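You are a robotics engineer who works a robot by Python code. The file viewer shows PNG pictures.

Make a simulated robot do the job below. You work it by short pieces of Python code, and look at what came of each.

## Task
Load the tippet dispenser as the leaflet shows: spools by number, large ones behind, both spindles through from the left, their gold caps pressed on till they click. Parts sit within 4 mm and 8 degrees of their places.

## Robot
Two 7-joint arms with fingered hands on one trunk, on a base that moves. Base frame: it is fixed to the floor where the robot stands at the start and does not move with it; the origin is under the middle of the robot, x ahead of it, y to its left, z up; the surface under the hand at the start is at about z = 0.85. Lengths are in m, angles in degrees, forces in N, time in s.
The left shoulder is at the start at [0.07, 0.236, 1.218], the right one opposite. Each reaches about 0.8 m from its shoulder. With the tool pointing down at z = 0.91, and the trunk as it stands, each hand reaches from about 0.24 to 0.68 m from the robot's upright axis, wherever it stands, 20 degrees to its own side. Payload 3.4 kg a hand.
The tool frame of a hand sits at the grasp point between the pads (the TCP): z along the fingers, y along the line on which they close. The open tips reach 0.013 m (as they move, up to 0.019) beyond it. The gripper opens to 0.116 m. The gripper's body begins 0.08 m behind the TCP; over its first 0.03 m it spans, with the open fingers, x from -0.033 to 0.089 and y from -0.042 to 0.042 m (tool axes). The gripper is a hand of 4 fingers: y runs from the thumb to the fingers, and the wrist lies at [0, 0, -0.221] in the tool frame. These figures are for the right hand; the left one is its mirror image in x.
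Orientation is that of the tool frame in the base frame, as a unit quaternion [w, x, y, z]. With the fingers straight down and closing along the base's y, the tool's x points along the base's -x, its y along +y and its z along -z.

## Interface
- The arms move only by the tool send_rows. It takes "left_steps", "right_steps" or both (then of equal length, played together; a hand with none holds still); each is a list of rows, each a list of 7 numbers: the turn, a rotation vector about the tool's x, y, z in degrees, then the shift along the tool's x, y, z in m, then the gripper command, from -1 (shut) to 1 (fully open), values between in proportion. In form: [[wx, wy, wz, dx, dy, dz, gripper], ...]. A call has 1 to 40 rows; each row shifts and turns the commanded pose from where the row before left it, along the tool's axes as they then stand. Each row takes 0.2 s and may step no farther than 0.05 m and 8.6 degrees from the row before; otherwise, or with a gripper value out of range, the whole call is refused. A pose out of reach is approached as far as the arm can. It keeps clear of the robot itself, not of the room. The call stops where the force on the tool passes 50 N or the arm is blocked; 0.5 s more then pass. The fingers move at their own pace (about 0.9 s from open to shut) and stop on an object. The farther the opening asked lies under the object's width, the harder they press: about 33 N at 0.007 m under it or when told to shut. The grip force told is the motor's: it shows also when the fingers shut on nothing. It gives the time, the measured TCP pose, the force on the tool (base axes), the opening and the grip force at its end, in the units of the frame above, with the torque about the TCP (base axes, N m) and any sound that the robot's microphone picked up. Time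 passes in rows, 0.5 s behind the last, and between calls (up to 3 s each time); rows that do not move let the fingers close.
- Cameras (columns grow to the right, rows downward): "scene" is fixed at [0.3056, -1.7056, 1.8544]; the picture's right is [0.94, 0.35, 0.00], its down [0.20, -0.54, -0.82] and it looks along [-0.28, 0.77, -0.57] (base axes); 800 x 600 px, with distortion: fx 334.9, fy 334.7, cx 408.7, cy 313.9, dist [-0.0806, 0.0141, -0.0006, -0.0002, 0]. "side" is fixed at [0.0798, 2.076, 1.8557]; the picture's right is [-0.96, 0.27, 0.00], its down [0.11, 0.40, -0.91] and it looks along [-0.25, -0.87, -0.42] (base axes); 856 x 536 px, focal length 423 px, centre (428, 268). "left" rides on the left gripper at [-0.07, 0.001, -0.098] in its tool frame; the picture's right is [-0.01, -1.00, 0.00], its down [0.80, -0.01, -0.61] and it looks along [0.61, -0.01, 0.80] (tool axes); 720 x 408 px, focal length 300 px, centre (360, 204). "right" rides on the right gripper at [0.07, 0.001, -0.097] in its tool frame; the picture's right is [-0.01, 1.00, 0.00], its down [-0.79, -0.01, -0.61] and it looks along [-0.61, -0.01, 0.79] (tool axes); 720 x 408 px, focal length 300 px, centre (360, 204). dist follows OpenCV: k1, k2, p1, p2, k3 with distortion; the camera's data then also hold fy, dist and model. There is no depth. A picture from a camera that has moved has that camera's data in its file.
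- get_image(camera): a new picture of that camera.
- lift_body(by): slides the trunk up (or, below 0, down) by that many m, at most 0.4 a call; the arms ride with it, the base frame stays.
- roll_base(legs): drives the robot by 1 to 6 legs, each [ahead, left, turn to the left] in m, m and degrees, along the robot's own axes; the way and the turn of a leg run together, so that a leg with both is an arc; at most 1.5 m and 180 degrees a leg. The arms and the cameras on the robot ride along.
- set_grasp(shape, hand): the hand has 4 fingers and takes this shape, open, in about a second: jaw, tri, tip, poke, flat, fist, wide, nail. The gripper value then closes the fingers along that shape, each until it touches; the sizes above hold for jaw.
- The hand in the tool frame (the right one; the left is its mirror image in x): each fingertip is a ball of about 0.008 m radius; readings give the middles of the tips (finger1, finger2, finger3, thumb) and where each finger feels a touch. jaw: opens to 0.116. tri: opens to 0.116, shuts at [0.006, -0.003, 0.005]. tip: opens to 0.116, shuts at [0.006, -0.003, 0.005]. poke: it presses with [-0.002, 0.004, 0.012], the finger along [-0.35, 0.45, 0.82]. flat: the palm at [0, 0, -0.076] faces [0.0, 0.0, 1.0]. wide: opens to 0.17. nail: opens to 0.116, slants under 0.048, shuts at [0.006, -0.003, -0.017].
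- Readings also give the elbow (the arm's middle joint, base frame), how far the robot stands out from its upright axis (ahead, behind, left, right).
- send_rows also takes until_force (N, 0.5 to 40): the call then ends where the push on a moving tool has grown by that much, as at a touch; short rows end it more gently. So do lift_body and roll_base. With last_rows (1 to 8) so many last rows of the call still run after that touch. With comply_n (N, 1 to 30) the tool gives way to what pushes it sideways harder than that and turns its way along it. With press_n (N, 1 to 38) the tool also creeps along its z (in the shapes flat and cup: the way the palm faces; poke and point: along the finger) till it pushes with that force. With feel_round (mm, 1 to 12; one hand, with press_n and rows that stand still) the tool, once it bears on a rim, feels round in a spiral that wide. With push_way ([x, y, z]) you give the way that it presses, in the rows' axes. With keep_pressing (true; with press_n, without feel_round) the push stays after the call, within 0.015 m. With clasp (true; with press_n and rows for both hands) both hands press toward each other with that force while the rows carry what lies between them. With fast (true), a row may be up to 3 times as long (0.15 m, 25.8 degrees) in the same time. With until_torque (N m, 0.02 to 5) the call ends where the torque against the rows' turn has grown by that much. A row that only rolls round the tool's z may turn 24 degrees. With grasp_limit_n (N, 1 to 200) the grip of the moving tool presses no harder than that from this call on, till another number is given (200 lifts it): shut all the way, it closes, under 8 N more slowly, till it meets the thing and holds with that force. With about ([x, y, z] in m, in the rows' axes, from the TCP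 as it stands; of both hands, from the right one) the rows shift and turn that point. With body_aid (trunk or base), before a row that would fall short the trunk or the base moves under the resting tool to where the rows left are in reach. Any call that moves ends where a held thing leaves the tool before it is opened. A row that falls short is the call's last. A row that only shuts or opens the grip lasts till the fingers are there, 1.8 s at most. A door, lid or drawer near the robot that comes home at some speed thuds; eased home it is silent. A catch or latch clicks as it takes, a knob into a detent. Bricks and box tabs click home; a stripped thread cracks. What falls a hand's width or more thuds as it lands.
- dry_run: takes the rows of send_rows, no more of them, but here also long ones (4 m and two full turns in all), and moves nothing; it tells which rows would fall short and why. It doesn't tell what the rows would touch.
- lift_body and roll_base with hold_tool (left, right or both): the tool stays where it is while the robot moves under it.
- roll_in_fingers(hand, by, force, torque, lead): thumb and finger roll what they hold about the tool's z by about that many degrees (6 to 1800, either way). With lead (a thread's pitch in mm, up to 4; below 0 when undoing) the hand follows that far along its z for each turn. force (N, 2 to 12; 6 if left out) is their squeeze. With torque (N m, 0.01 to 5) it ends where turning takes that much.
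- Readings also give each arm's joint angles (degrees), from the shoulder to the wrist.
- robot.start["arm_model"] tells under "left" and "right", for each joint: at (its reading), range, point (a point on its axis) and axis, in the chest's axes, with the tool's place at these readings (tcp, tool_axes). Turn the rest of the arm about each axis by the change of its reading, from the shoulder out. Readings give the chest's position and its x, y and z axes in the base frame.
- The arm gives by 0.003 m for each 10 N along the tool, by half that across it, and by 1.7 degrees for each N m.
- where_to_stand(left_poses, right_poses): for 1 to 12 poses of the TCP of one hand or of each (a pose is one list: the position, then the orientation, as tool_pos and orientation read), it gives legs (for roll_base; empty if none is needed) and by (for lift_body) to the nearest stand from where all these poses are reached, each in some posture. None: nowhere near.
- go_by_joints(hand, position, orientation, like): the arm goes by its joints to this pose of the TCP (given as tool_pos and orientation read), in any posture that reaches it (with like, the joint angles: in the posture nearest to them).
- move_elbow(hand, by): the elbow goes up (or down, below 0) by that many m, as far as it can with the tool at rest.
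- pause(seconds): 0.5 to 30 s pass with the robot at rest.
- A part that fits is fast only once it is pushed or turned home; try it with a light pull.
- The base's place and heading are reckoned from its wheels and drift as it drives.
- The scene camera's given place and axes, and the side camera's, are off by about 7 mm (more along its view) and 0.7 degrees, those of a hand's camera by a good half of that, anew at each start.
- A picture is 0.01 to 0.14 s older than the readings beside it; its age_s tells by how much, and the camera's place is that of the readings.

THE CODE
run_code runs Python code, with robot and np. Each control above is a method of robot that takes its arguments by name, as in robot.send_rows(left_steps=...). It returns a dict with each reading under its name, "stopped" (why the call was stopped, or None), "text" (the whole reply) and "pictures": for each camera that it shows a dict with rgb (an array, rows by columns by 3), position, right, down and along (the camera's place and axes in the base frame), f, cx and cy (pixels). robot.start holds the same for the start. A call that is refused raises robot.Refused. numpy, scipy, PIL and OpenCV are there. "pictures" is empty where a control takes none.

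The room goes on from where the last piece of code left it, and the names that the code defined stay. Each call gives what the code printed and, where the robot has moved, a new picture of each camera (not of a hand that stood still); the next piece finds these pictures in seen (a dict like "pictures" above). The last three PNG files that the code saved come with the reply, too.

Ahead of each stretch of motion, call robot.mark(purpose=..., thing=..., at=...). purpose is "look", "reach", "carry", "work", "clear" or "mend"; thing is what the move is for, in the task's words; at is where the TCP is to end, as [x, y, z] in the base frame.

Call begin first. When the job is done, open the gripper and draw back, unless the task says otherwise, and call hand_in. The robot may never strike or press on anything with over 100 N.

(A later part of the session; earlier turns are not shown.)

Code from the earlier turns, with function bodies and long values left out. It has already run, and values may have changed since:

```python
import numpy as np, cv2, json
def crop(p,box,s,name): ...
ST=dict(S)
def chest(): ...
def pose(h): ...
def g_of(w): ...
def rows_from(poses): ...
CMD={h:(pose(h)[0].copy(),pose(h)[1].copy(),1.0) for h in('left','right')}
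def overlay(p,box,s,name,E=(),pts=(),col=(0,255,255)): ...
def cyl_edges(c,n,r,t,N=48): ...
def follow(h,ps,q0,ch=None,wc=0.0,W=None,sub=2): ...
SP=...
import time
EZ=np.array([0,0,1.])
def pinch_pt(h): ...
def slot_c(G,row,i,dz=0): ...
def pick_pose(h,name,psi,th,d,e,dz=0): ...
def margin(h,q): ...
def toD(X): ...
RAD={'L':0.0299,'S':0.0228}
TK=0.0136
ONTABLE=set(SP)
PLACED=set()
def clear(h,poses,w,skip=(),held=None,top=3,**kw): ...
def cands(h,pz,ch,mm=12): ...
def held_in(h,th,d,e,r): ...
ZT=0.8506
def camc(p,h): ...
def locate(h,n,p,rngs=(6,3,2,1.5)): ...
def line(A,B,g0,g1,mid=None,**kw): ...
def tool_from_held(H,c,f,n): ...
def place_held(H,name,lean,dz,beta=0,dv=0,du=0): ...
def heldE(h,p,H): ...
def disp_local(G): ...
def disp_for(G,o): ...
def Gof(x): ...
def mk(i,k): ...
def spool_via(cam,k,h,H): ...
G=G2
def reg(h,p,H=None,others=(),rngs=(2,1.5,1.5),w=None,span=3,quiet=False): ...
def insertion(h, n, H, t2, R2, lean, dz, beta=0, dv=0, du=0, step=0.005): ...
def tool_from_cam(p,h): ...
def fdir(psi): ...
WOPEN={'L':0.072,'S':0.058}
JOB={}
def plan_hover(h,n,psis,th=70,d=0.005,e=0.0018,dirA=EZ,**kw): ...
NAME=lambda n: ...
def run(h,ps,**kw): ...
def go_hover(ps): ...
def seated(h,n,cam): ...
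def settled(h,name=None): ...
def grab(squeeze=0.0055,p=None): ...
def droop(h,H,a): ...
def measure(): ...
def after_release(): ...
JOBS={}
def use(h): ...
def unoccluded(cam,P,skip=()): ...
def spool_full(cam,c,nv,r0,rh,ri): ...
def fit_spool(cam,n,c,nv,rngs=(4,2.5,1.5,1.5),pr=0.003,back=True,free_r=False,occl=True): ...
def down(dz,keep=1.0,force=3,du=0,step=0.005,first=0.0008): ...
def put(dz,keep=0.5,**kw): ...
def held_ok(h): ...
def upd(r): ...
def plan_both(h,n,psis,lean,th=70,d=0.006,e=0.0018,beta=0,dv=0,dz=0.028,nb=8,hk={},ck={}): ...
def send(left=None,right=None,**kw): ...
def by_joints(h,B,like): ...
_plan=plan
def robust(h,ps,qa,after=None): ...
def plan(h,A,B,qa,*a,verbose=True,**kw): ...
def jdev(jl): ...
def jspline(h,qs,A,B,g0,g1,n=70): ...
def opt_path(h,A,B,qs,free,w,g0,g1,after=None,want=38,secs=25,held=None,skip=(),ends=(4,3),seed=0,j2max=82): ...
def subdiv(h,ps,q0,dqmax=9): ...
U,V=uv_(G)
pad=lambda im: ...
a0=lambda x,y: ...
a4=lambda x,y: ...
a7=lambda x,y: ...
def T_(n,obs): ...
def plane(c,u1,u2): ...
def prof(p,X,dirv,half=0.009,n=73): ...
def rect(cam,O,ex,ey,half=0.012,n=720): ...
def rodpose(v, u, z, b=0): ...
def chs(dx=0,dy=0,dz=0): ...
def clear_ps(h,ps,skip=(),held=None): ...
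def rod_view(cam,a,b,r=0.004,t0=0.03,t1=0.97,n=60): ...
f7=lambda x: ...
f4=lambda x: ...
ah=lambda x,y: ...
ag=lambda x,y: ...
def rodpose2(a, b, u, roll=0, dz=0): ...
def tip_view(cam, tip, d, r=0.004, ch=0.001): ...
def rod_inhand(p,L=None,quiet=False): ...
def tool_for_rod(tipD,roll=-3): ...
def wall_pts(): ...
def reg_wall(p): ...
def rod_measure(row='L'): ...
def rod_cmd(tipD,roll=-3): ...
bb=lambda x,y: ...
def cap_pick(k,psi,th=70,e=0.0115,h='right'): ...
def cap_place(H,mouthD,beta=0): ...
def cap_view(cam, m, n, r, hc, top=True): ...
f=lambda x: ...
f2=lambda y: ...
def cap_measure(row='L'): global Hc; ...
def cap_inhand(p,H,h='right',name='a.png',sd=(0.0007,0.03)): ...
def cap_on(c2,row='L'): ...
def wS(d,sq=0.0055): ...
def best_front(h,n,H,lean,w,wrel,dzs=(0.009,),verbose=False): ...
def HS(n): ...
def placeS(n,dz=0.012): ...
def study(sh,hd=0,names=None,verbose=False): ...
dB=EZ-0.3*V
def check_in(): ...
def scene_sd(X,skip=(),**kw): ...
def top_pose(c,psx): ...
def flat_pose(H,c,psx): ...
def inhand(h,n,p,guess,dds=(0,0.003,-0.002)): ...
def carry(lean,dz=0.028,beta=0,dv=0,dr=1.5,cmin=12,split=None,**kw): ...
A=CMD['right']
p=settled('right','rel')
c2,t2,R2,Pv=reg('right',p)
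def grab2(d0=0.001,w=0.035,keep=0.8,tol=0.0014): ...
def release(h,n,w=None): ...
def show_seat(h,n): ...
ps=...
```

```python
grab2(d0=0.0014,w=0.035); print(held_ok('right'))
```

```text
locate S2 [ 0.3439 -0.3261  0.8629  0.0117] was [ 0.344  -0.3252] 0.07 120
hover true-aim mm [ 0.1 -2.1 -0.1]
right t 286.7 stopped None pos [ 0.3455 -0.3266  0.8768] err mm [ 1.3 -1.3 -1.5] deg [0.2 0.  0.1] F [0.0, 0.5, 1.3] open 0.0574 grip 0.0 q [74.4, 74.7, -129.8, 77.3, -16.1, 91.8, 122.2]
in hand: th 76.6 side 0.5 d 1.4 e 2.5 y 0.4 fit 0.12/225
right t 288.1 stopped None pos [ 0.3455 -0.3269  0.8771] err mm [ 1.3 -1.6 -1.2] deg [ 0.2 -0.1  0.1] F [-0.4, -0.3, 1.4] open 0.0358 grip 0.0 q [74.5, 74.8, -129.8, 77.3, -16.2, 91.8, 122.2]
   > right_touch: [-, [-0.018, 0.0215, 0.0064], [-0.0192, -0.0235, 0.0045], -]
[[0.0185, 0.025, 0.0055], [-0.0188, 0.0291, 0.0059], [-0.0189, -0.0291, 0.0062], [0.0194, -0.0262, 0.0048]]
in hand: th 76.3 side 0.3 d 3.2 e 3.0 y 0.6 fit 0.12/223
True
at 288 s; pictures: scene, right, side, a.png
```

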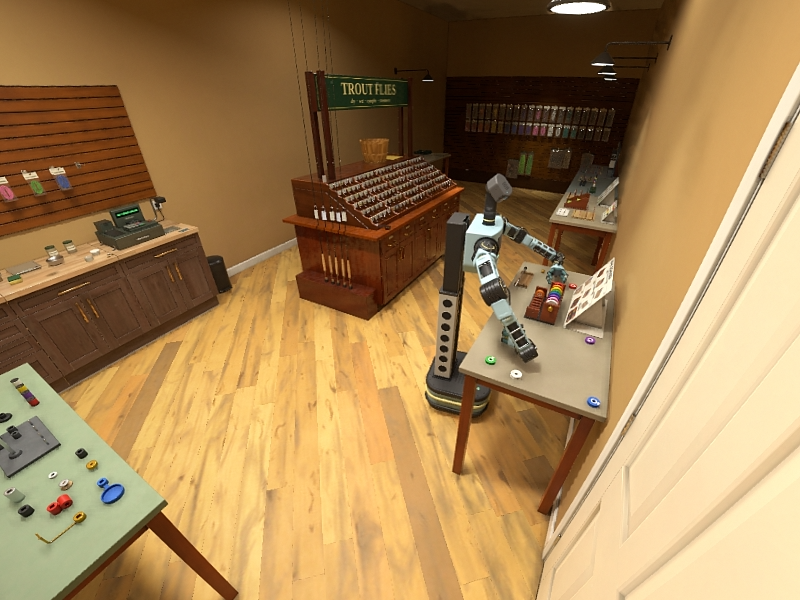

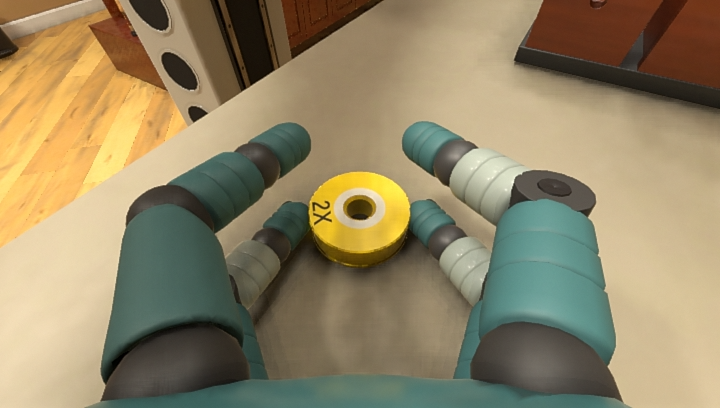

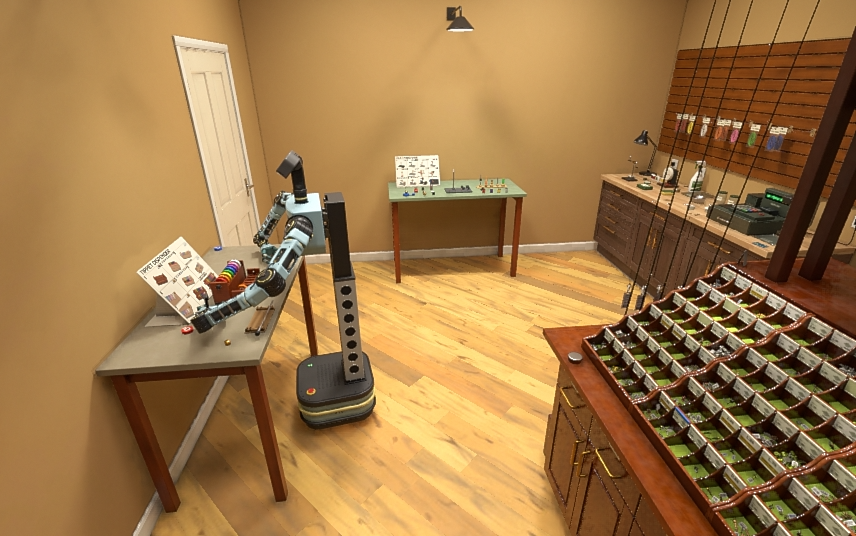

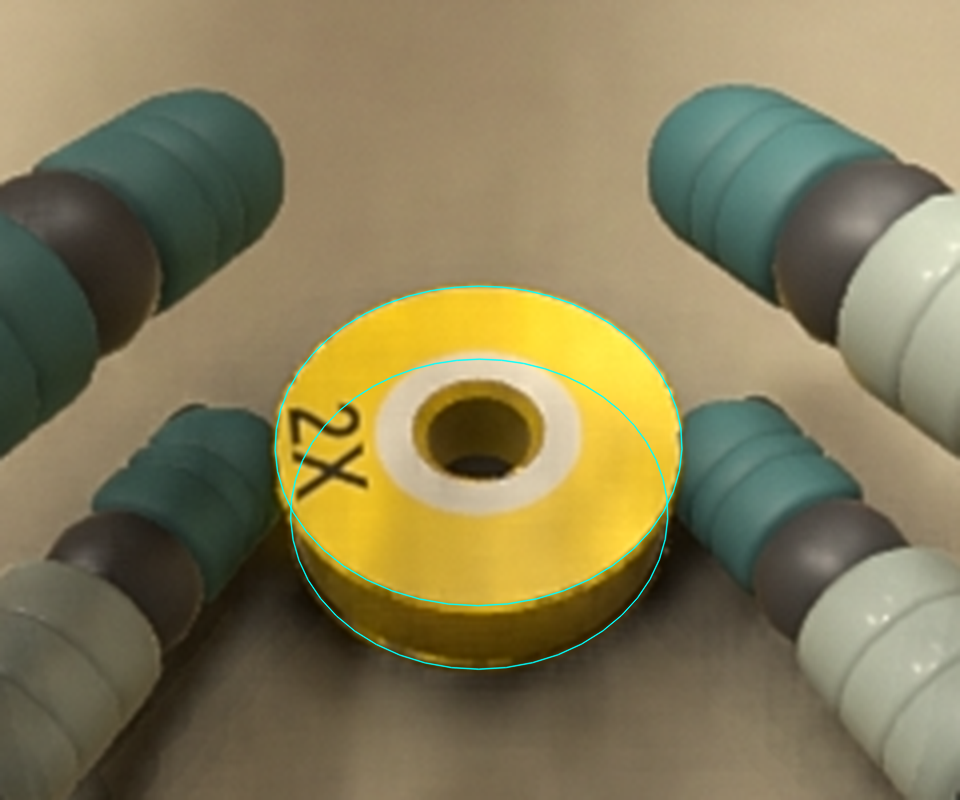

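```python
o=carry(-1,dz=0.024,beta=13,dv=-0.0065,dr=0.7,cmin=14,dirB=dB,ups=(0.12,0.15,0.18))
print([(b,clear('right',[place_held(JOB['H'],'S2',-1,0.009,b,-0.0058)],0.038,('S2',),top=2)) for b in(11,12.5,14)])
```

```text
n 25 m 18 j4 rob (np.float64(0.0), 17, 8, 11) (-1.8, 'table') (40.9, 'endR') up 0.12 [  96   22 -110  122 -113   65  115]
   n 25 m 18 j6 rob (np.float64(0.0), 16, 9, 11) (-1.8, 'table') (35.7, 'endR') up 0.12 [  96   22 -110  122 -113   65  114]
right t 293.7 stopped None pos [0.4555 0.0175 0.9297] err mm [-0.8  0.3  1.3] deg [-0.1  0.3  0. ] F [-0.1, 0.6, -0.3] open 0.0358 grip 0.1 q [97.4, 21.5, -111.1, 122.4, -112.3, 63.9, 115.2]
   > right_touch: [-, [-0.018, 0.022, 0.0054], [-0.0189, -0.0225, 0.005], -]
in hand: th 77.7 side -0.2 d 0.9 e 1.1 y 0.8 fit 0.18/220
reg shift(v,u,z) mm [ 2.5  1.  -0.9] turn [ 0.02  0.14 -0.09] fit 0.18/126
spool vs seat (v,u,z) mm [-5.6 -0.9 26.2] tilt 0.4 yaw -0.8
true-aim (v,u,z) [1.7 1.  0.1]
[(11, [(0.5, 'front'), (2.9, 'rear')]), (12.5, [(-0.2, 'front'), (4.2, 'rear')]), (14, [(-0.9, 'front'), (5.5, 'rear')])]
at 294 s; pictures: scene, right, side, a.png
```

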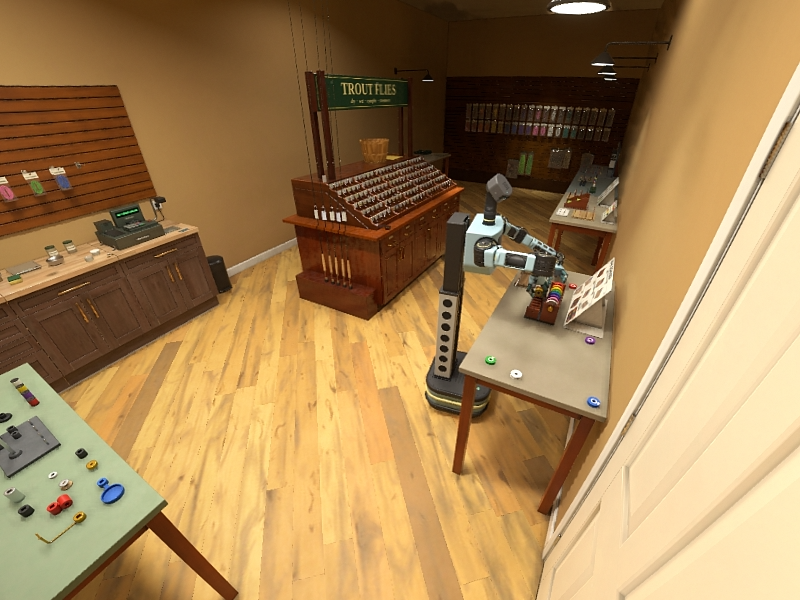

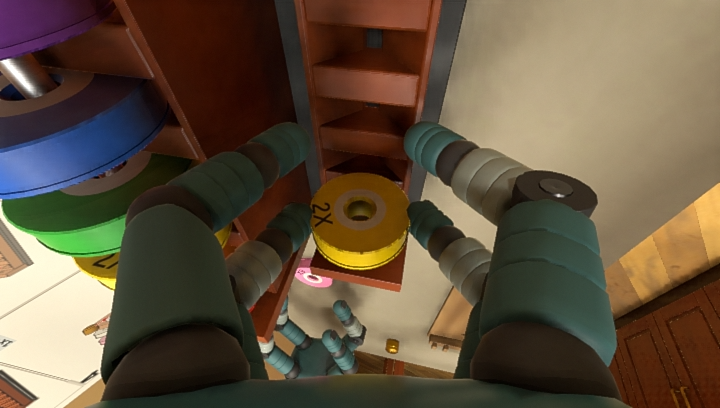

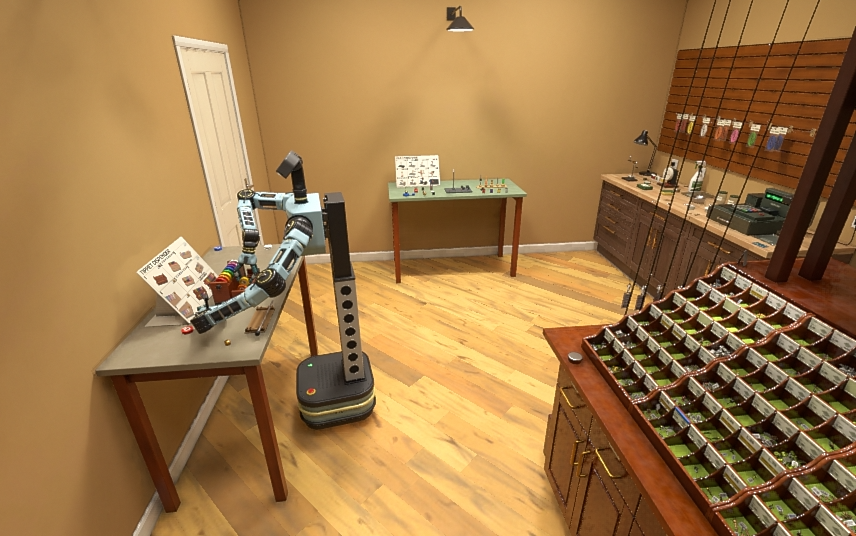

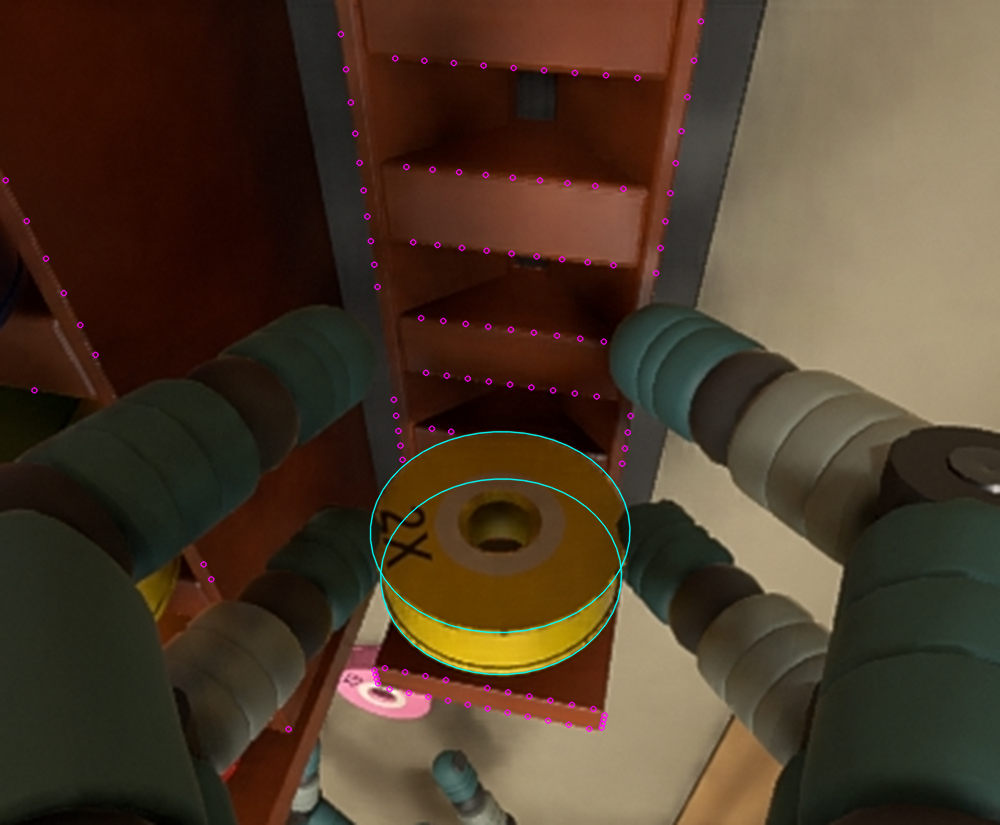

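```python
JOB.update(beta=11.5,dv=-0.0058); ok=put(0.0098,keep=0.7,step=0.004); show_seat('right','S2')
```

```text
clear [(1.4, 'front'), (5.9, 'pL4'), (6.3, 'rear')] shift [ -0.7   0.9 -16. ]
right t 296.1 stopped None pos [0.4569 0.016  0.9132] err mm [ 1.2 -2.1  0.8] deg [0.2 0.3 0.4] F [0.0, 0.6, -0.5] open 0.0356 grip 0.0 q [95.3, 21.3, -112.2, 121.0, -113.5, 62.8, 115.2]
   > right_touch: [-, [-0.0173, 0.0224, 0.0043], [-0.0191, -0.0217, 0.0051], -]
reg shift(v,u,z) mm [ 2.9 -0.1  0.5] turn [0.15 0.01 0.04] fit 0.16/101
spool vs seat (v,u,z) mm [-5.8 -2.3 10.8] tilt 0.2 yaw -0.2
slip in fingers (v,u,z) mm [ 0.2 -0.1 -0.1] 0.43 85
NOT RELEASED
at 296 s; pictures: scene, right, side, a.png, b.png
```

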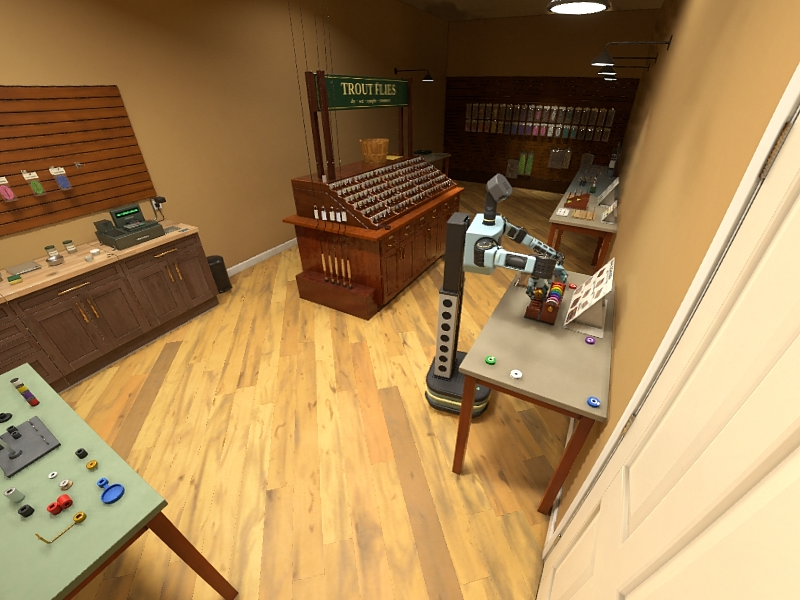

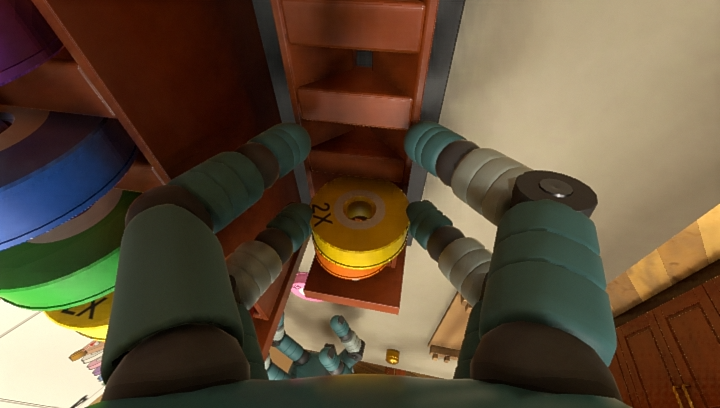

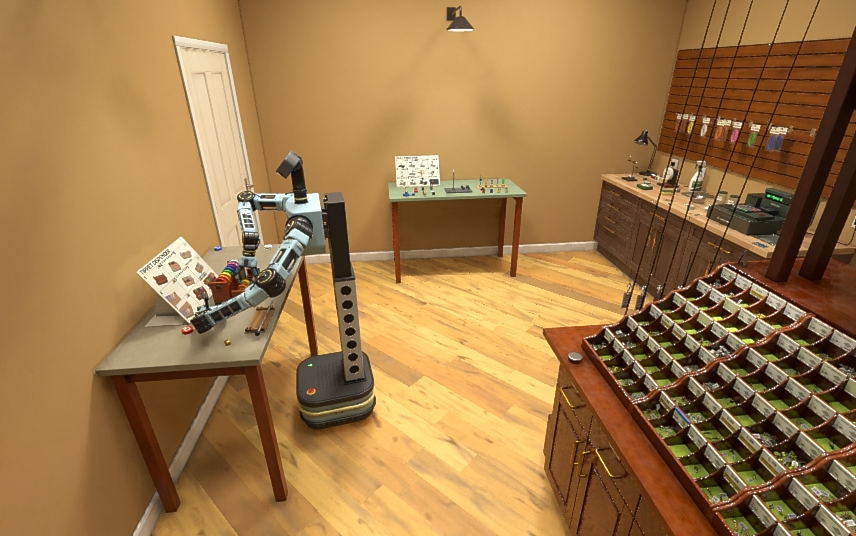

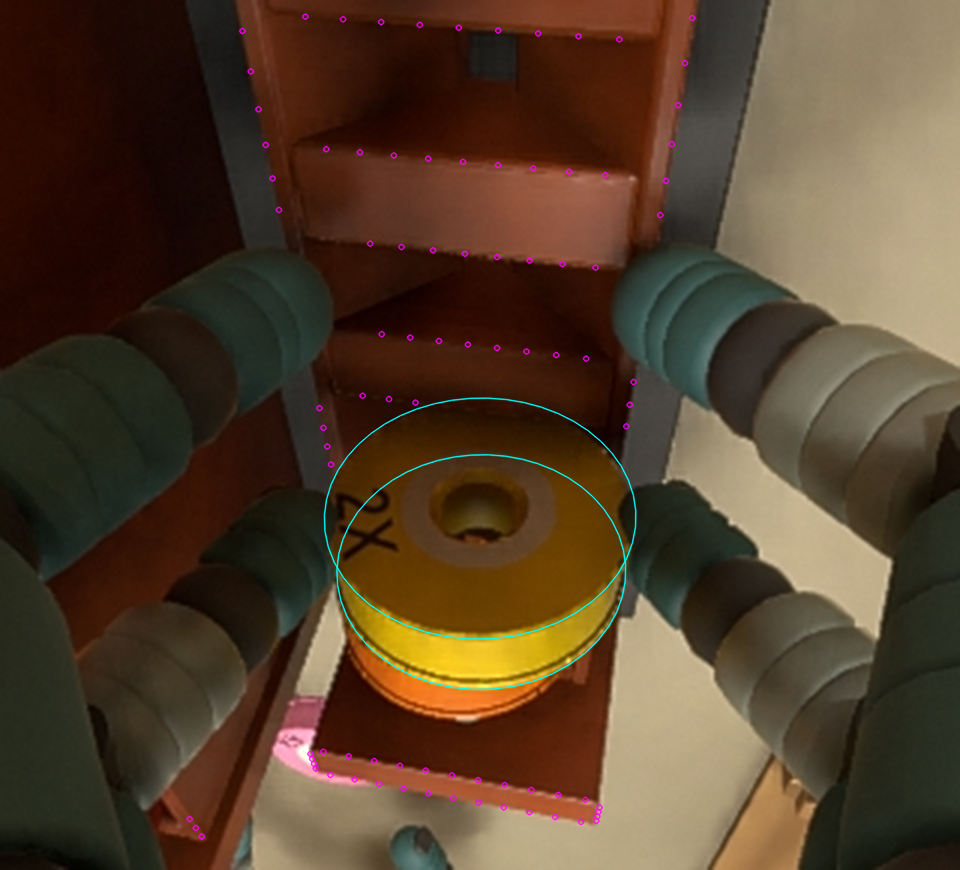

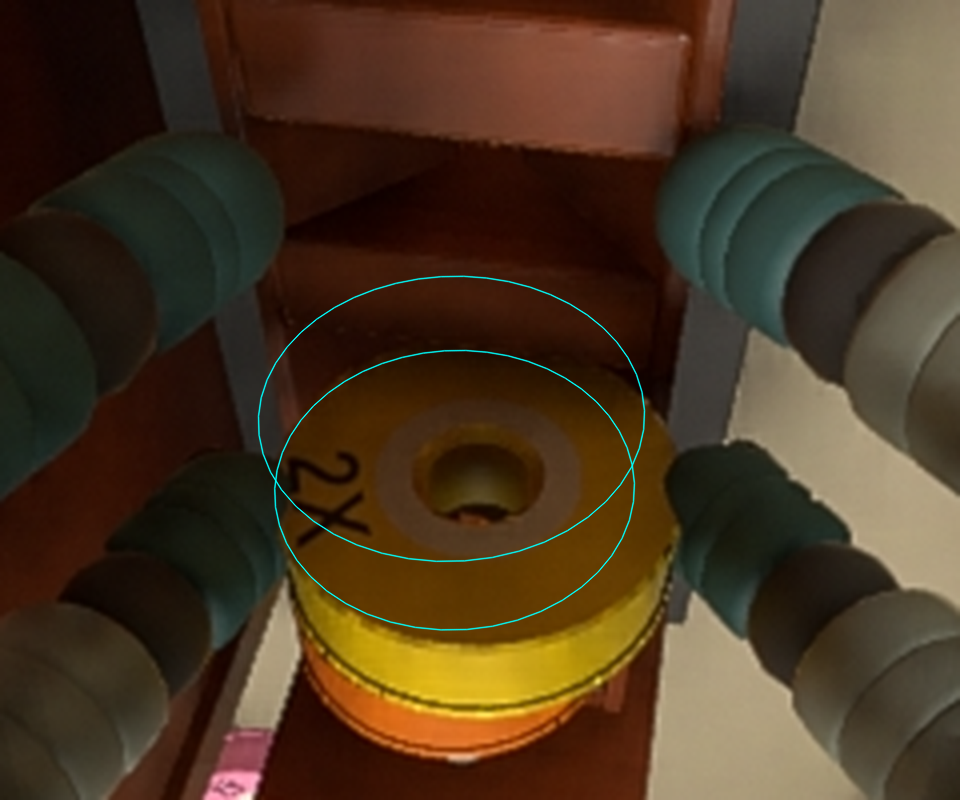

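```python
r=release('right','S2',0.057); show_seat('right','S2')
```

```text
right t 298.6 stopped None pos [0.4568 0.016  0.9132] err mm [ 1.1 -2.1  0.8] deg [0.2 0.3 0.4] F [-0.2, -0.5, -0.3] open 0.0562 grip 0.0 q [95.3, 21.3, -112.2, 121.0, -113.5, 62.8, 115.2]
at 299 s; pictures: scene, right, side, b.png
```

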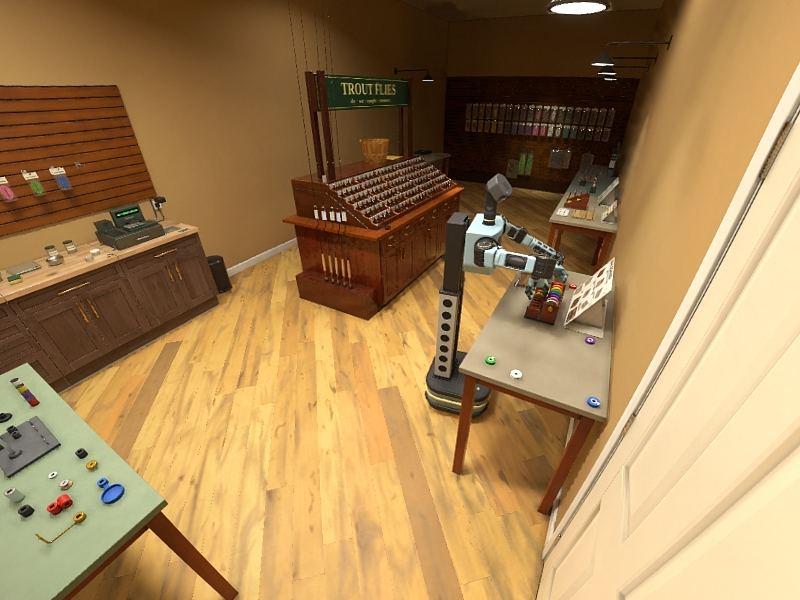

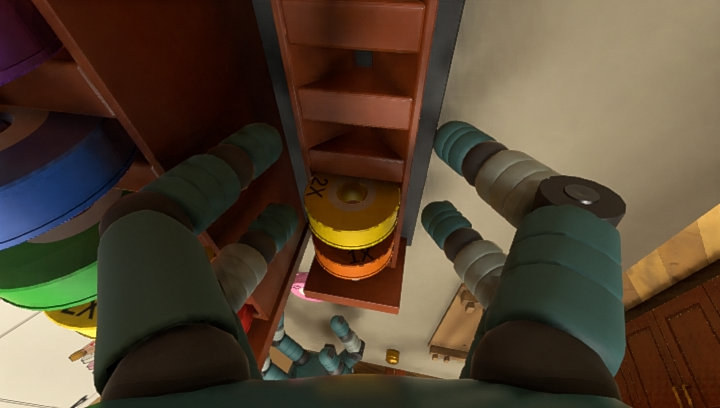

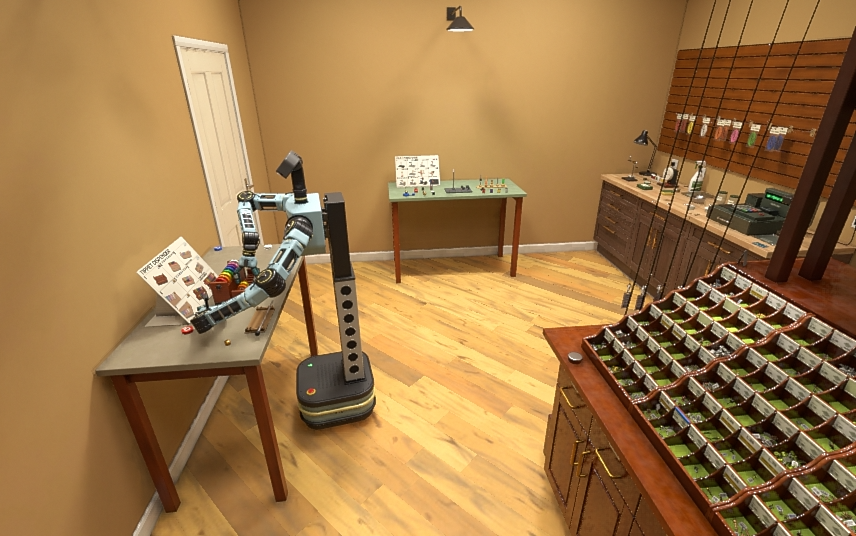

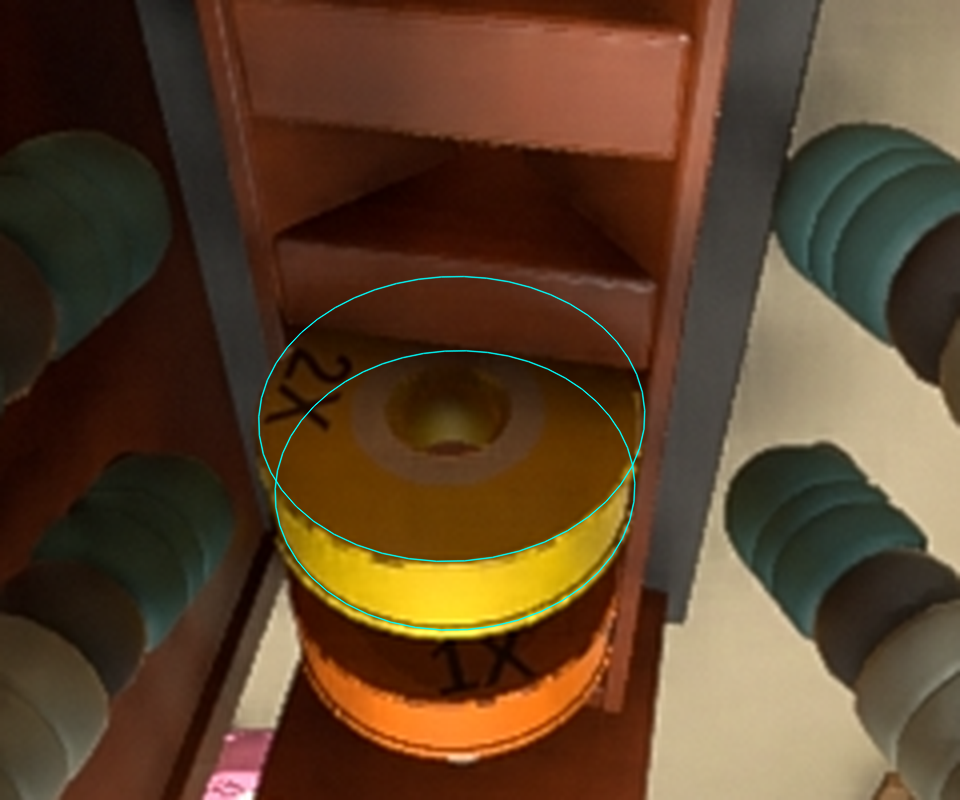

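```python
def sim_job(h,n,psis,A,qa,shA,shB,lean,beta=13,dv=-0.006,nb=6,ups=(0.14,0.19),verbose=True,th=76,dirA=dB):
    # shA: chest offset while going to the hover, shB: while picking and placing
    c0,C0_=chest(); chA=(c0+shA,C0_); chB=(c0+shB,C0_); s=np.array(shB,float)-shA; out=[]
    H=held_in(h,th+1,0.003,0.0015,RAD['S']); B=place_held(H,n,lean,0.024,beta,dv); B2=place_held(H,n,lean,0.009,beta,dv); g=g_of(0.058)
    for psi in psis:
        pk=pick_pose(h,n,psi,th,0.002,0.002); hov=(pk[0]+[0,0,0.028]-0.006*fdir(psi)-s,pk[1]); seen_=[]
        rr=_plan(h,A,hov,qa,A[2],g,0.058,ch=chA,after=(pk[0]-s,pk[1]),verbose=False,nb=nb,cmin=8,ups=ups,dirA=dirA,ts=((0.13,0.92),))
        for r in rr:
            if any(np.linalg.norm(r['qend']-q)<40 for q in seen_): continue
            seen_.append(r['qend'])
            r2=_plan(h,pk,B,r['qend'],0,0,0.04,ch=chB,skip=(n,),held=H,after=B2,verbose=False,nb=3,cmin=12,dirB=dB,ups=ups)
            if r2:
                o=follow(h,r['ps'],qa,chA,wc=0.05); o2=follow(h,r2[0]['ps'],r['qend'],chB,wc=0.05); j2=max(x[0][1] for x in o+o2)
                out.append((r['cost']+r2[0]['cost']+max(0,j2-85)*0.5,psi,r,r2[0],(B2[0],B2[1],g),pk))
                if verbose: print('  ',n,'psi',psi,'go',r['n'],'m %.0f j%d'%(r['m'],r['j']),np.round(r['qend']).astype(int),'carry',r2[0]['n'],'m %.0f j%d'%(r2[0]['m'],r2[0]['j']),np.round(r2[0]['qend']).astype(int),'j2 %.0f'%j2)
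    return sorted(out,key=lambda x:x[0])
t0=time.time(); sh=np.array([-0.06,-0.09,0.0]); Z=np.zeros(3)
o3=sim_job('right','S3',(60,80,100,115),CMD['right'],ST['right_joint angles'],Z,sh,-1); print(time.time()-t0)
if o3:
    o4=sim_job('right','S4',(-15,5,25),o3[0][4],o3[0][3]['qend'],sh,sh,-1); print(time.time()-t0)
```

```text
S3 psi 60 go 32 m 14 j6 [  57   92 -130   72   22   86  113] carry 31 m 18 j3 [  86   11 -103  101 -113   68  104] j2 108
   S3 psi 80 go 29 m 14 j6 [  54   82 -124   57    9  100  115] carry 29 m 15 j6 [  88   11 -105  101 -111   65  105] j2 98
7.002178907394409
   S4 psi -15 go 37 m 25 j5 [ 40  47 -52  39  73  12  88] carry 37 m 18 j4 [ 62  18 -81 107  51 -85 -87] j2 76
   S4 psi -15 go 38 m 13 j4 [ 34  20  30  39  81 -20   3] carry 37 m 19 j6 [ 60  18 -78 107  49 -87 -89] j2 82
12.125817060470581
at 299 s; pictures: none, as the robot has not moved
```

```python
PSS={'S3':(60,80,100),'S7':(20,45,65,80),'S4':(-25,-10,5,20),'S5':(15,35,55)}
def chain(sh,order):
    A=CMD['right']; qa=ST['right_joint angles']; shA=Z; tot=0; on0=set(ONTABLE); pl0=set(PLACED); res=[]
    try:
        for n in order:
            o=sim_job('right',n,PSS[n],A,qa,shA,sh,-1,beta=19 if n=='S7' else 13,dv=-0.004 if n=='S7' else -0.006,verbose=False,nb=5)
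            if not o: print('  ',n,'none'); break
            c,psi,r,r2,A,pk=o[0]; qa=r2['qend']; shA=sh; tot+=c; ONTABLE.discard(n); res.append(o[0])
            print('  ',n,'cost %.0f psi'%c,psi,'go',r['n'],'m %.0f j%d'%(r['m'],r['j']),np.round(r['qend']).astype(int),'carry',r2['n'],'m %.0f j%d'%(r2['m'],r2['j']),np.round(qa).astype(int))
    finally:
        ONTABLE.clear(); ONTABLE.update(on0)
    print(sh,order,'total %.0f'%tot); return res
t0=time.time()
for sh in(np.array([-0.06,-0.09,0.0]),np.array([-0.05,-0.12,0.03])):
    chain(sh,('S3','S7','S4','S5')); print(time.time()-t0)
```

```text
S3 cost 77 psi 80 go 29 m 14 j6 [  54   82 -124   57    9  100  115] carry 29 m 15 j6 [  88   11 -105  101 -111   65  105]
   S7 cost 82 psi 45 go 32 m 25 j4 [  46   83 -113   58   35   81  125] carry 33 m 13 j6 [  83   37 -104  125 -127   70  104]
   S4 cost 72 psi -10 go 23 m 10 j4 [  62   48 -113   33  -85  -27  -71] carry 25 m 5 j4 [ 60  18 -79 107  49 -86 -88]
   S5 none
[-0.06 -0.09  0.  ] ('S3', 'S7', 'S4', 'S5') total 230
26.018059730529785
   S3 cost 73 psi 80 go 30 m 15 j4 [  53   80 -128   61   12   94  110] carry 29 m 21 j6 [  86    3 -109   95 -113   62  108]
   S7 cost 80 psi 45 go 32 m 26 j4 [  40   81 -111   62   38   78  119] carry 33 m 13 j6 [  82   28 -108  121 -131   68  111]
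   S4 cost 83 psi -10 go 37 m 17 j4 [ 40  47 -64  39  70  19  98] carry 37 m 32 j2 [  86    9 -109  101 -115   63  109]
   S5 none
[-0.05 -0.12  0.03] ('S3', 'S7', 'S4', 'S5') total 235
61.83277630805969
at 299 s; pictures: none, as the robot has not moved
```

```python
sh=np.array([-0.06,-0.10,0.02]); chB=(chest()[0]+sh,chest()[1]); H=held_in('right',77,0.003,0.0015,RAD['S'])
A4=place_held(H,'S4',-1,0.009,13,-0.006); B=place_held(H,'S5',-1,0.024,13,-0.006); qa=np.array([86,12,-108,104,-115,63,107.]); qa=follow('right',[A4]*3,qa,chB)[-1][0]
for psi in(15,35,50,65):
    pk=pick_pose('right','S5',psi,76,0.002,0.002); hov=(pk[0]+[0,0,0.028]-0.006*fdir(psi),pk[1]); Q=cands('right',pk,chB,5)
    print(psi,len(Q),np.round(Q[margin('right',Q).min(1).argmax()]) if len(Q) else '')
    for dB_ in(EZ,EZ-0.8*U-0.3*V):
        rr=_plan('right',(*A4,0),hov,qa,0,0,0.058,ch=chB,after=pk,verbose=False,nb=4,cmin=-60,ups=(0.18,),dirA=dB,dirB=dB_,ts=((0.13,0.92),))
        for r in rr[:2]: print('    ',r['n'],'m %.0f j%d'%(r['m'],r['j']),r['cl'],r['clm'],'arm %.3f'%r['ac'],np.round(r['qend']))
```

```text
15 50 [  64.   28. -110.   65.  -44.  -35. -132.]
     35 m 35 j4 (3.1, 'rear') (4.5, 'leaflet') arm 0.027 [ 23.  12. -27.  65.  -8.  -7. 119.]
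     35 m 33 j2 (3.1, 'rear') (4.0, 'leaflet') arm 0.027 [ 22.  10. -24.  65.   5.  -7. 103.]
     35 m 32 j4 (3.1, 'rear') (23.8, 'pL7') arm 0.027 [ 22.  10. -23.  65.   8.  -7.  99.]
     35 m 30 j2 (3.1, 'rear') (22.1, 'pL7') arm 0.027 [ 21.   7. -19.  65.  21.  -7.  82.]
35 52 [ 57.  31. -93.  52.  53.  21. 112.]
     33 m 22 j7 (3.1, 'rear') (15.3, 'leaflet') arm 0.027 [ 45.  29. -66.  52.   4.  16. 140.]
     33 m 24 j7 (3.1, 'rear') (15.2, 'leaflet') arm 0.027 [ 45.  29. -67.  52.   6.  16. 139.]
     33 m 28 j7 (3.1, 'rear') (25.6, 'pL6') arm 0.027 [ 46.  29. -69.  52.  10.  16. 136.]
     33 m 30 j7 (3.1, 'rear') (25.3, 'pL6') arm 0.027 [ 46.  29. -70.  52.  13.  16. 135.]
50 0 
     32 m 9 j7 (3.1, 'rear') (15.8, 'leaflet') arm 0.055 [ 55.  16. -75.  18.  -6.  47. 152.]
     32 m 8 j7 (3.1, 'rear') (13.7, 'leaflet') arm 0.055 [ 55.  16. -75.  18.  -6.  47. 152.]
     32 m 13 j7 (3.1, 'rear') (27.0, 'pL6') arm 0.055 [ 56.  17. -81.  18.   0.  47. 151.]
     32 m 13 j7 (3.1, 'rear') (26.9, 'pL6') arm 0.055 [ 56.  17. -81.  18.   1.  47. 150.]
65 0
at 299 s; pictures: none, as the robot has not moved
```

```python
SH2=np.array([-0.05,-0.11,0.0]); res=chain(SH2,('S3','S7','S4'))
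print(study(SH2,names=('S0','S4','S5'),verbose=True))
for sh in((-0.03,0.15,0),(-0.03,0.25,0),(0,0.25,0)): print(sh,study(sh,names=('S0',),verbose=True))
```

```text
S3 cost 75 psi 80 go 29 m 14 j6 [  58   86 -126   65    6   95  115] carry 29 m 20 j6 [  88    6 -105   99 -111   66  107]
   S7 cost 81 psi 65 go 31 m 15 j6 [  44   70 -109   35   22  100  129] carry 32 m 8 j6 [  89   31 -110  125 -126   68  111]
   S4 cost 87 psi -10 go 37 m 15 j4 [ 41  53 -65  47  80  16  90] carry 37 m 19 j4 [ 71  15 -90 106  56 -79 -80]
[-0.05 -0.11  0.  ] ('S3', 'S7', 'S4') total 243
S0 153 -15 [  35   62  -64   66 -142  -21  -57] 22 [  50   76  -66  125 -108   59   37] 19
S4 171 0 [ 35  49 -42  39   1  21 150] 22 [  92   11 -108  105 -110   64  109] 34
S5 147 45 [ 53  32 -80  53   4  24 149] 23 [ 107   10 -122  111 -103   50  114] 25
[153, 171, 147]
S0 154 -60 [ 58  44 -92  58   6  43 148] 24 [ 100   20 -117  115 -115   51   93] 29
(-0.03, 0.15, 0) [154]
(-0.03, 0.25, 0) [None]
(0, 0.25, 0) [None]
at 299 s; pictures: none, as the robot has not moved
```

```python
c,psi,r,r2,_,pk=res[0]; ps=r['ps']; print(clear_ps('right',ps[1:]),clear_ps('right',ps[4:-3]),robust('right',ps,ST['right_joint angles']))
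print('sweep',clear('right',[(ps[-1][0]+SH2*s,ps[-1][1]) for s in np.linspace(0,1,10)],0.058))
t=robot.dry_run(right_steps=rows_from(ps))['text']; assert 'every row is in reach' in t,t
JOBS['right']=dict(h='right',n='S3',psi=psi,th=76,d=0.002,e=0.002,pk=pk)
robot.mark(purpose='reach',thing=NAME('S3'),at=pk[0].tolist()); r=run('right',ps)
```

```text
(9.7, 'pS2', 0) (38.9, 'pL4', 0) (np.float64(7.950596478028356e-11), np.float64(9.616112421654975), np.float64(8.042456883748969), np.float64(31.453130174172728))
sweep [(13.4, 'S3'), (27.0, 'table'), (43.3, 'S7')]
right t 305.6 stopped None pos [ 0.331  -0.4371  0.9071] err mm [ 2.1 -2.4  0.1] deg [-0.   0.2  0.2] F [0.2, 0.7, -0.1] open 0.0567 grip 0.0 q [68.5, 92.3, -129.0, 70.2, 0.0, 94.5, 120.5]
at 306 s; pictures: scene, right, side
```

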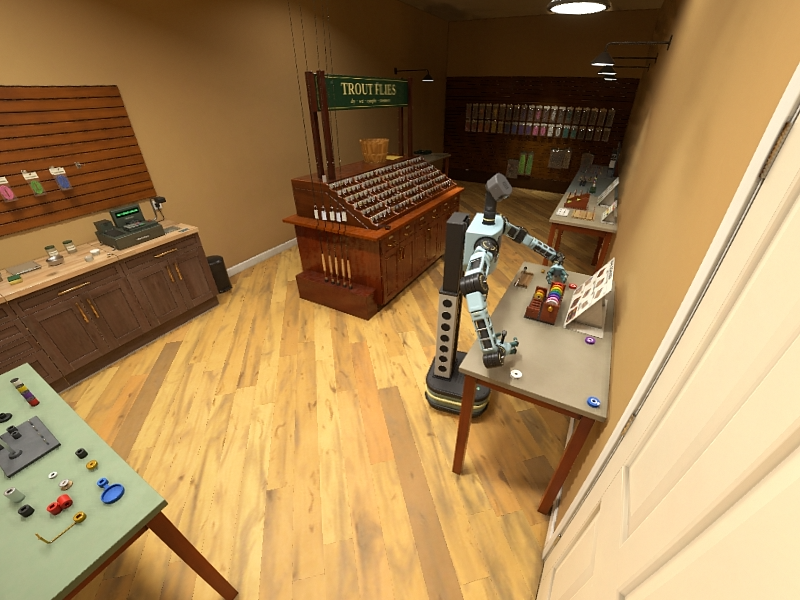

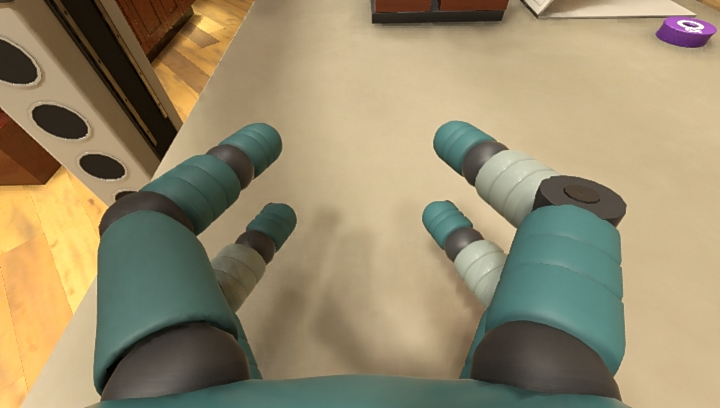

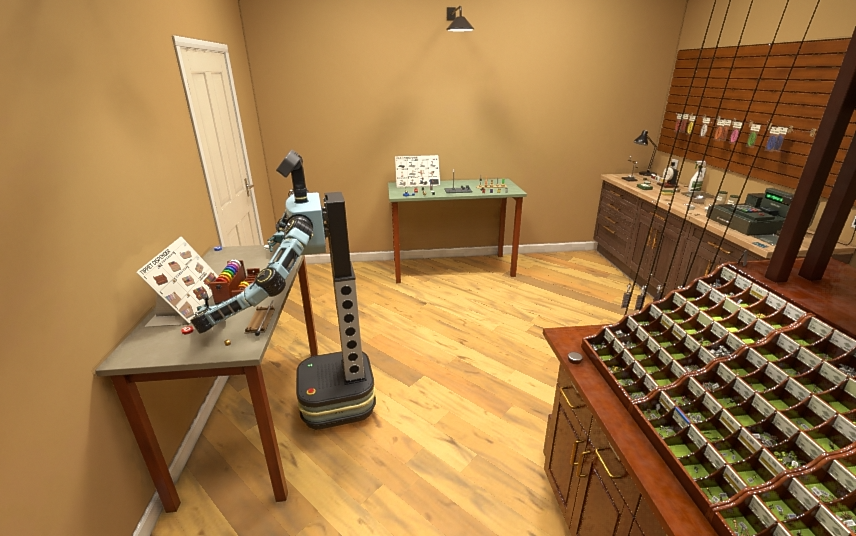

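```python
assert np.linalg.norm(pose('right')[0]-ps[-1][0])<0.01
use('left'); JOB['e']=0.002; grab2(d0=0.0018,w=0.0355); print(held_ok('left'))
```

```text
locate S6 [0.5662 0.2383 0.8609 0.0116] was [0.5657 0.2378] 0.11 119
hover true-aim mm [-0.4 -0.4 -0.2]
left t 307.3 stopped None pos [0.5662 0.2408 0.8778] err mm [-0.3  1.1  0.6] deg [-0.  -0.1  0. ] F [0.1, -0.4, -0.2] open 0.0571 grip 0.0 q [40.9, 49.3, -61.7, 53.0, -31.4, 83.2, 153.8]
in hand: th 75.5 side 0.3 d 1.9 e 2.8 y -1.3 fit 0.14/212
left t 308.7 stopped None pos [0.5663 0.2407 0.878 ] err mm [-0.2  1.   0.8] deg [-0.  -0.2 -0.1] F [0.7, -0.5, 0.0] open 0.0367 grip 0.0 q [40.9, 49.3, -61.7, 53.0, -31.4, 83.2, 153.8]
   > left_touch: [-, [0.0187, 0.0219, 0.004], [0.0182, -0.0219, 0.0062], -]
[[-0.0187, 0.0246, 0.005], [0.0194, 0.0292, 0.0053], [0.0189, -0.0281, 0.0051], [-0.0185, -0.0265, 0.0047]]
in hand: th 75.3 side 0.2 d 2.4 e 2.9 y -0.4 fit 0.14/217
True
at 309 s; pictures: scene, left, side, a.png
```

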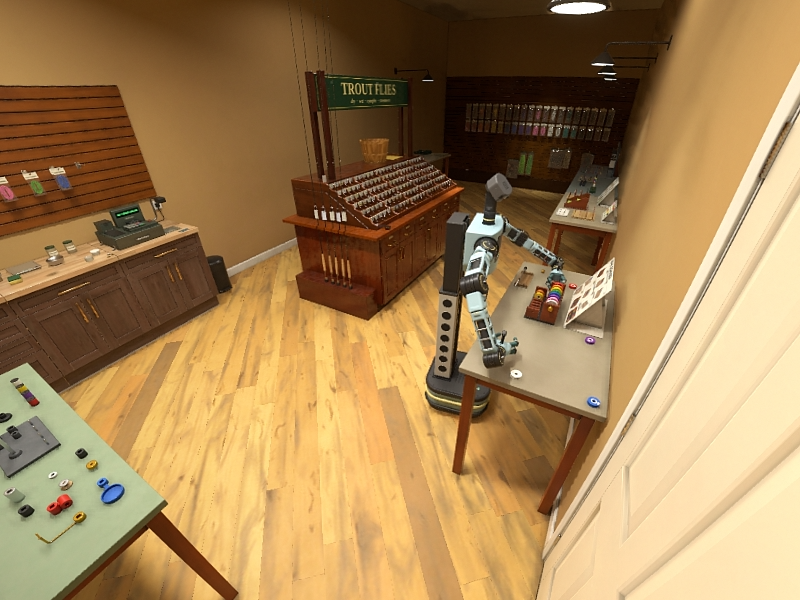

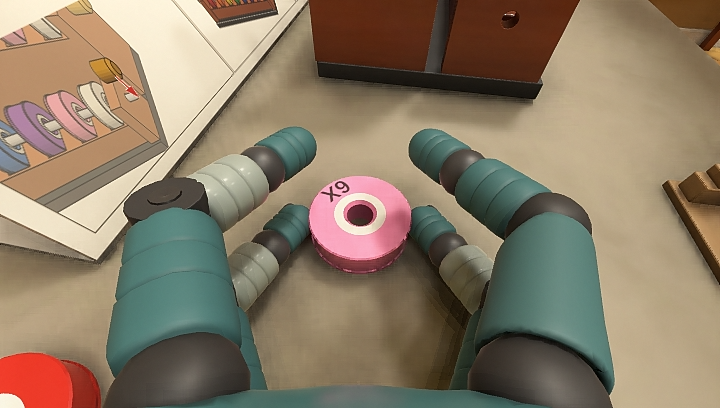

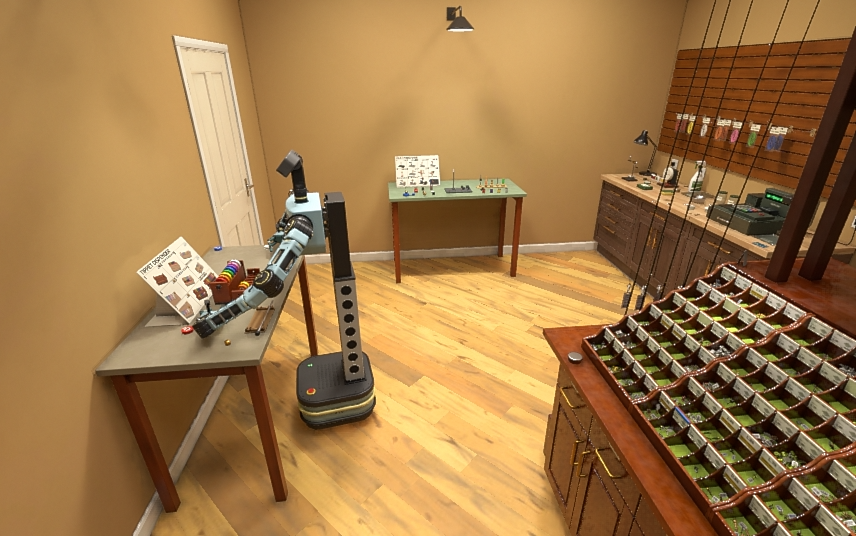

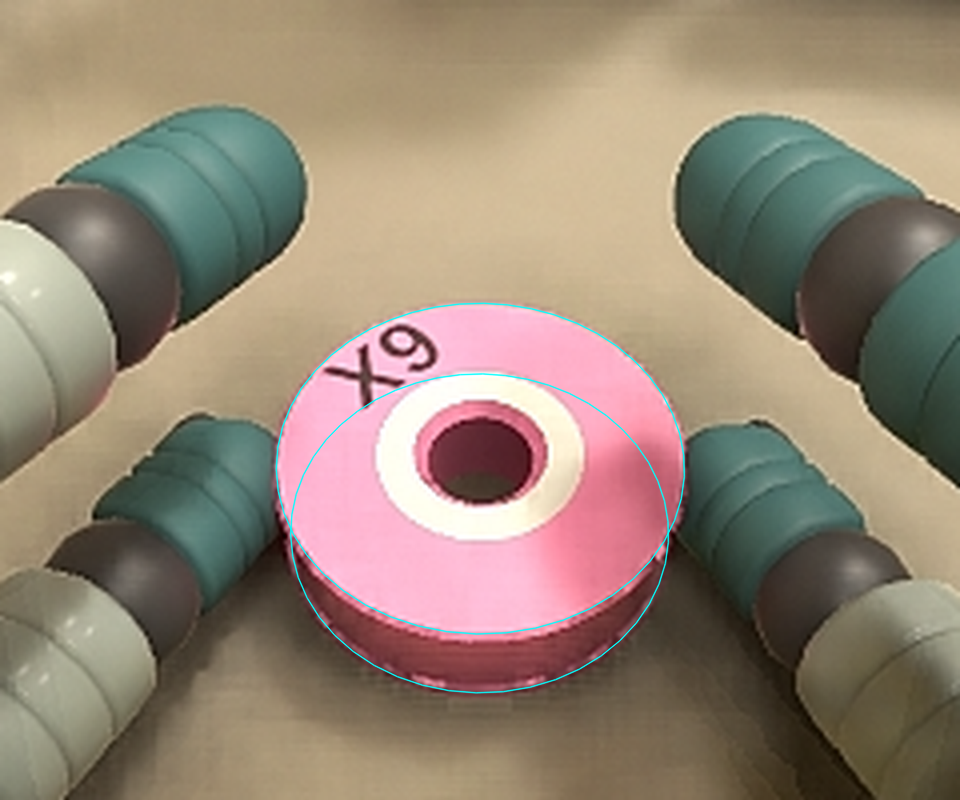

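```python
PHI=[0.0]
def place_held(H,name,lean,dz,beta=0,dv=0,du=0):
    b=np.radians(beta); f_=np.radians(PHI[0]); n=U*lean*np.cos(f_)+EZ*np.sin(f_); f=-EZ*np.cos(f_)+U*lean*np.sin(f_)
    return tool_from_held(H,slot_c(G,name[0],int(name[1]),dz)+V*dv+U*(du-lean*(RAD[name[0]]-0.002)*np.sin(f_)),f*np.cos(b)+V*np.sin(b),n)
def rel_slot(n,t,R,H):
    c=t+R@H[0]; nv=R@H[1]; nv=nv*np.sign(nv@U); o=toD(c)-toD(slot_c(G,n[0],int(n[1]))); o[1]+=(RAD[n[0]]-0.002)*nv[2]
    print('spool vs seat (v, u of its foot, z) mm',np.round(o*1e3,1),'tilt %.1f yaw %.1f'%(np.degrees(nv[2]),np.degrees(nv@V))); return o
PHI[0]=4
o=carry(1,dz=0.024,beta=13.5,dv=-0.0055,dr=1,cmin=14,dirB=dB,ups=(0.14,0.17,0.20))
print([(b,clear('left',[place_held(JOB['H'],'S6',1,0.009,b,-0.0055)],0.038,('S6',),top=2)) for b in(11,12.5,14)])
```

```text
n 29 m 13 j7 rob (np.float64(0.0), 13, 9, 20) (-2.9, 'table') (20.0, 'endR') up 0.17 [  82   17  -98  116 -115   74   91]
   n 30 m 12 j7 rob (np.float64(0.0), 12, 7, 17) (-2.9, 'table') (37.3, 'endR') up 0.2 [  81   17  -97  116 -116   75   90]
left t 315.1 stopped None pos [ 0.4417 -0.0575  0.9264] err mm [-2.   0.6 -2.3] deg [ 0.2 -0.3 -0.3] F [0.2, 0.4, 0.4] open 0.0365 grip 0.1 q [71.2, 18.1, -90.1, 116.9, -121.9, 82.7, 86.7]
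   > left_touch: [-, [0.0189, 0.0217, 0.0039], [0.0193, -0.0228, 0.0051], -]
in hand: th 74.9 side 0.2 d 2.9 e 3.7 y -0.2 fit 0.10/215
reg shift(v,u,z) mm [ 0.7  1.3 -0.8] turn [-0.01  0.14 -0.25] fit 0.24/101
spool vs seat (v, u of its foot, z) mm [-7.3  1.5 21.7] tilt 5.6 yaw 0.2
true-aim (v,u,z) [-1.6  1.6 -1.7]
[(11, [(3.1, 'front'), (4.4, 'pL4')]), (12.5, [(2.4, 'front'), (5.6, 'rear')]), (14, [(1.7, 'front'), (6.7, 'rear')])]
at 315 s; pictures: scene, left, side, a.png
```

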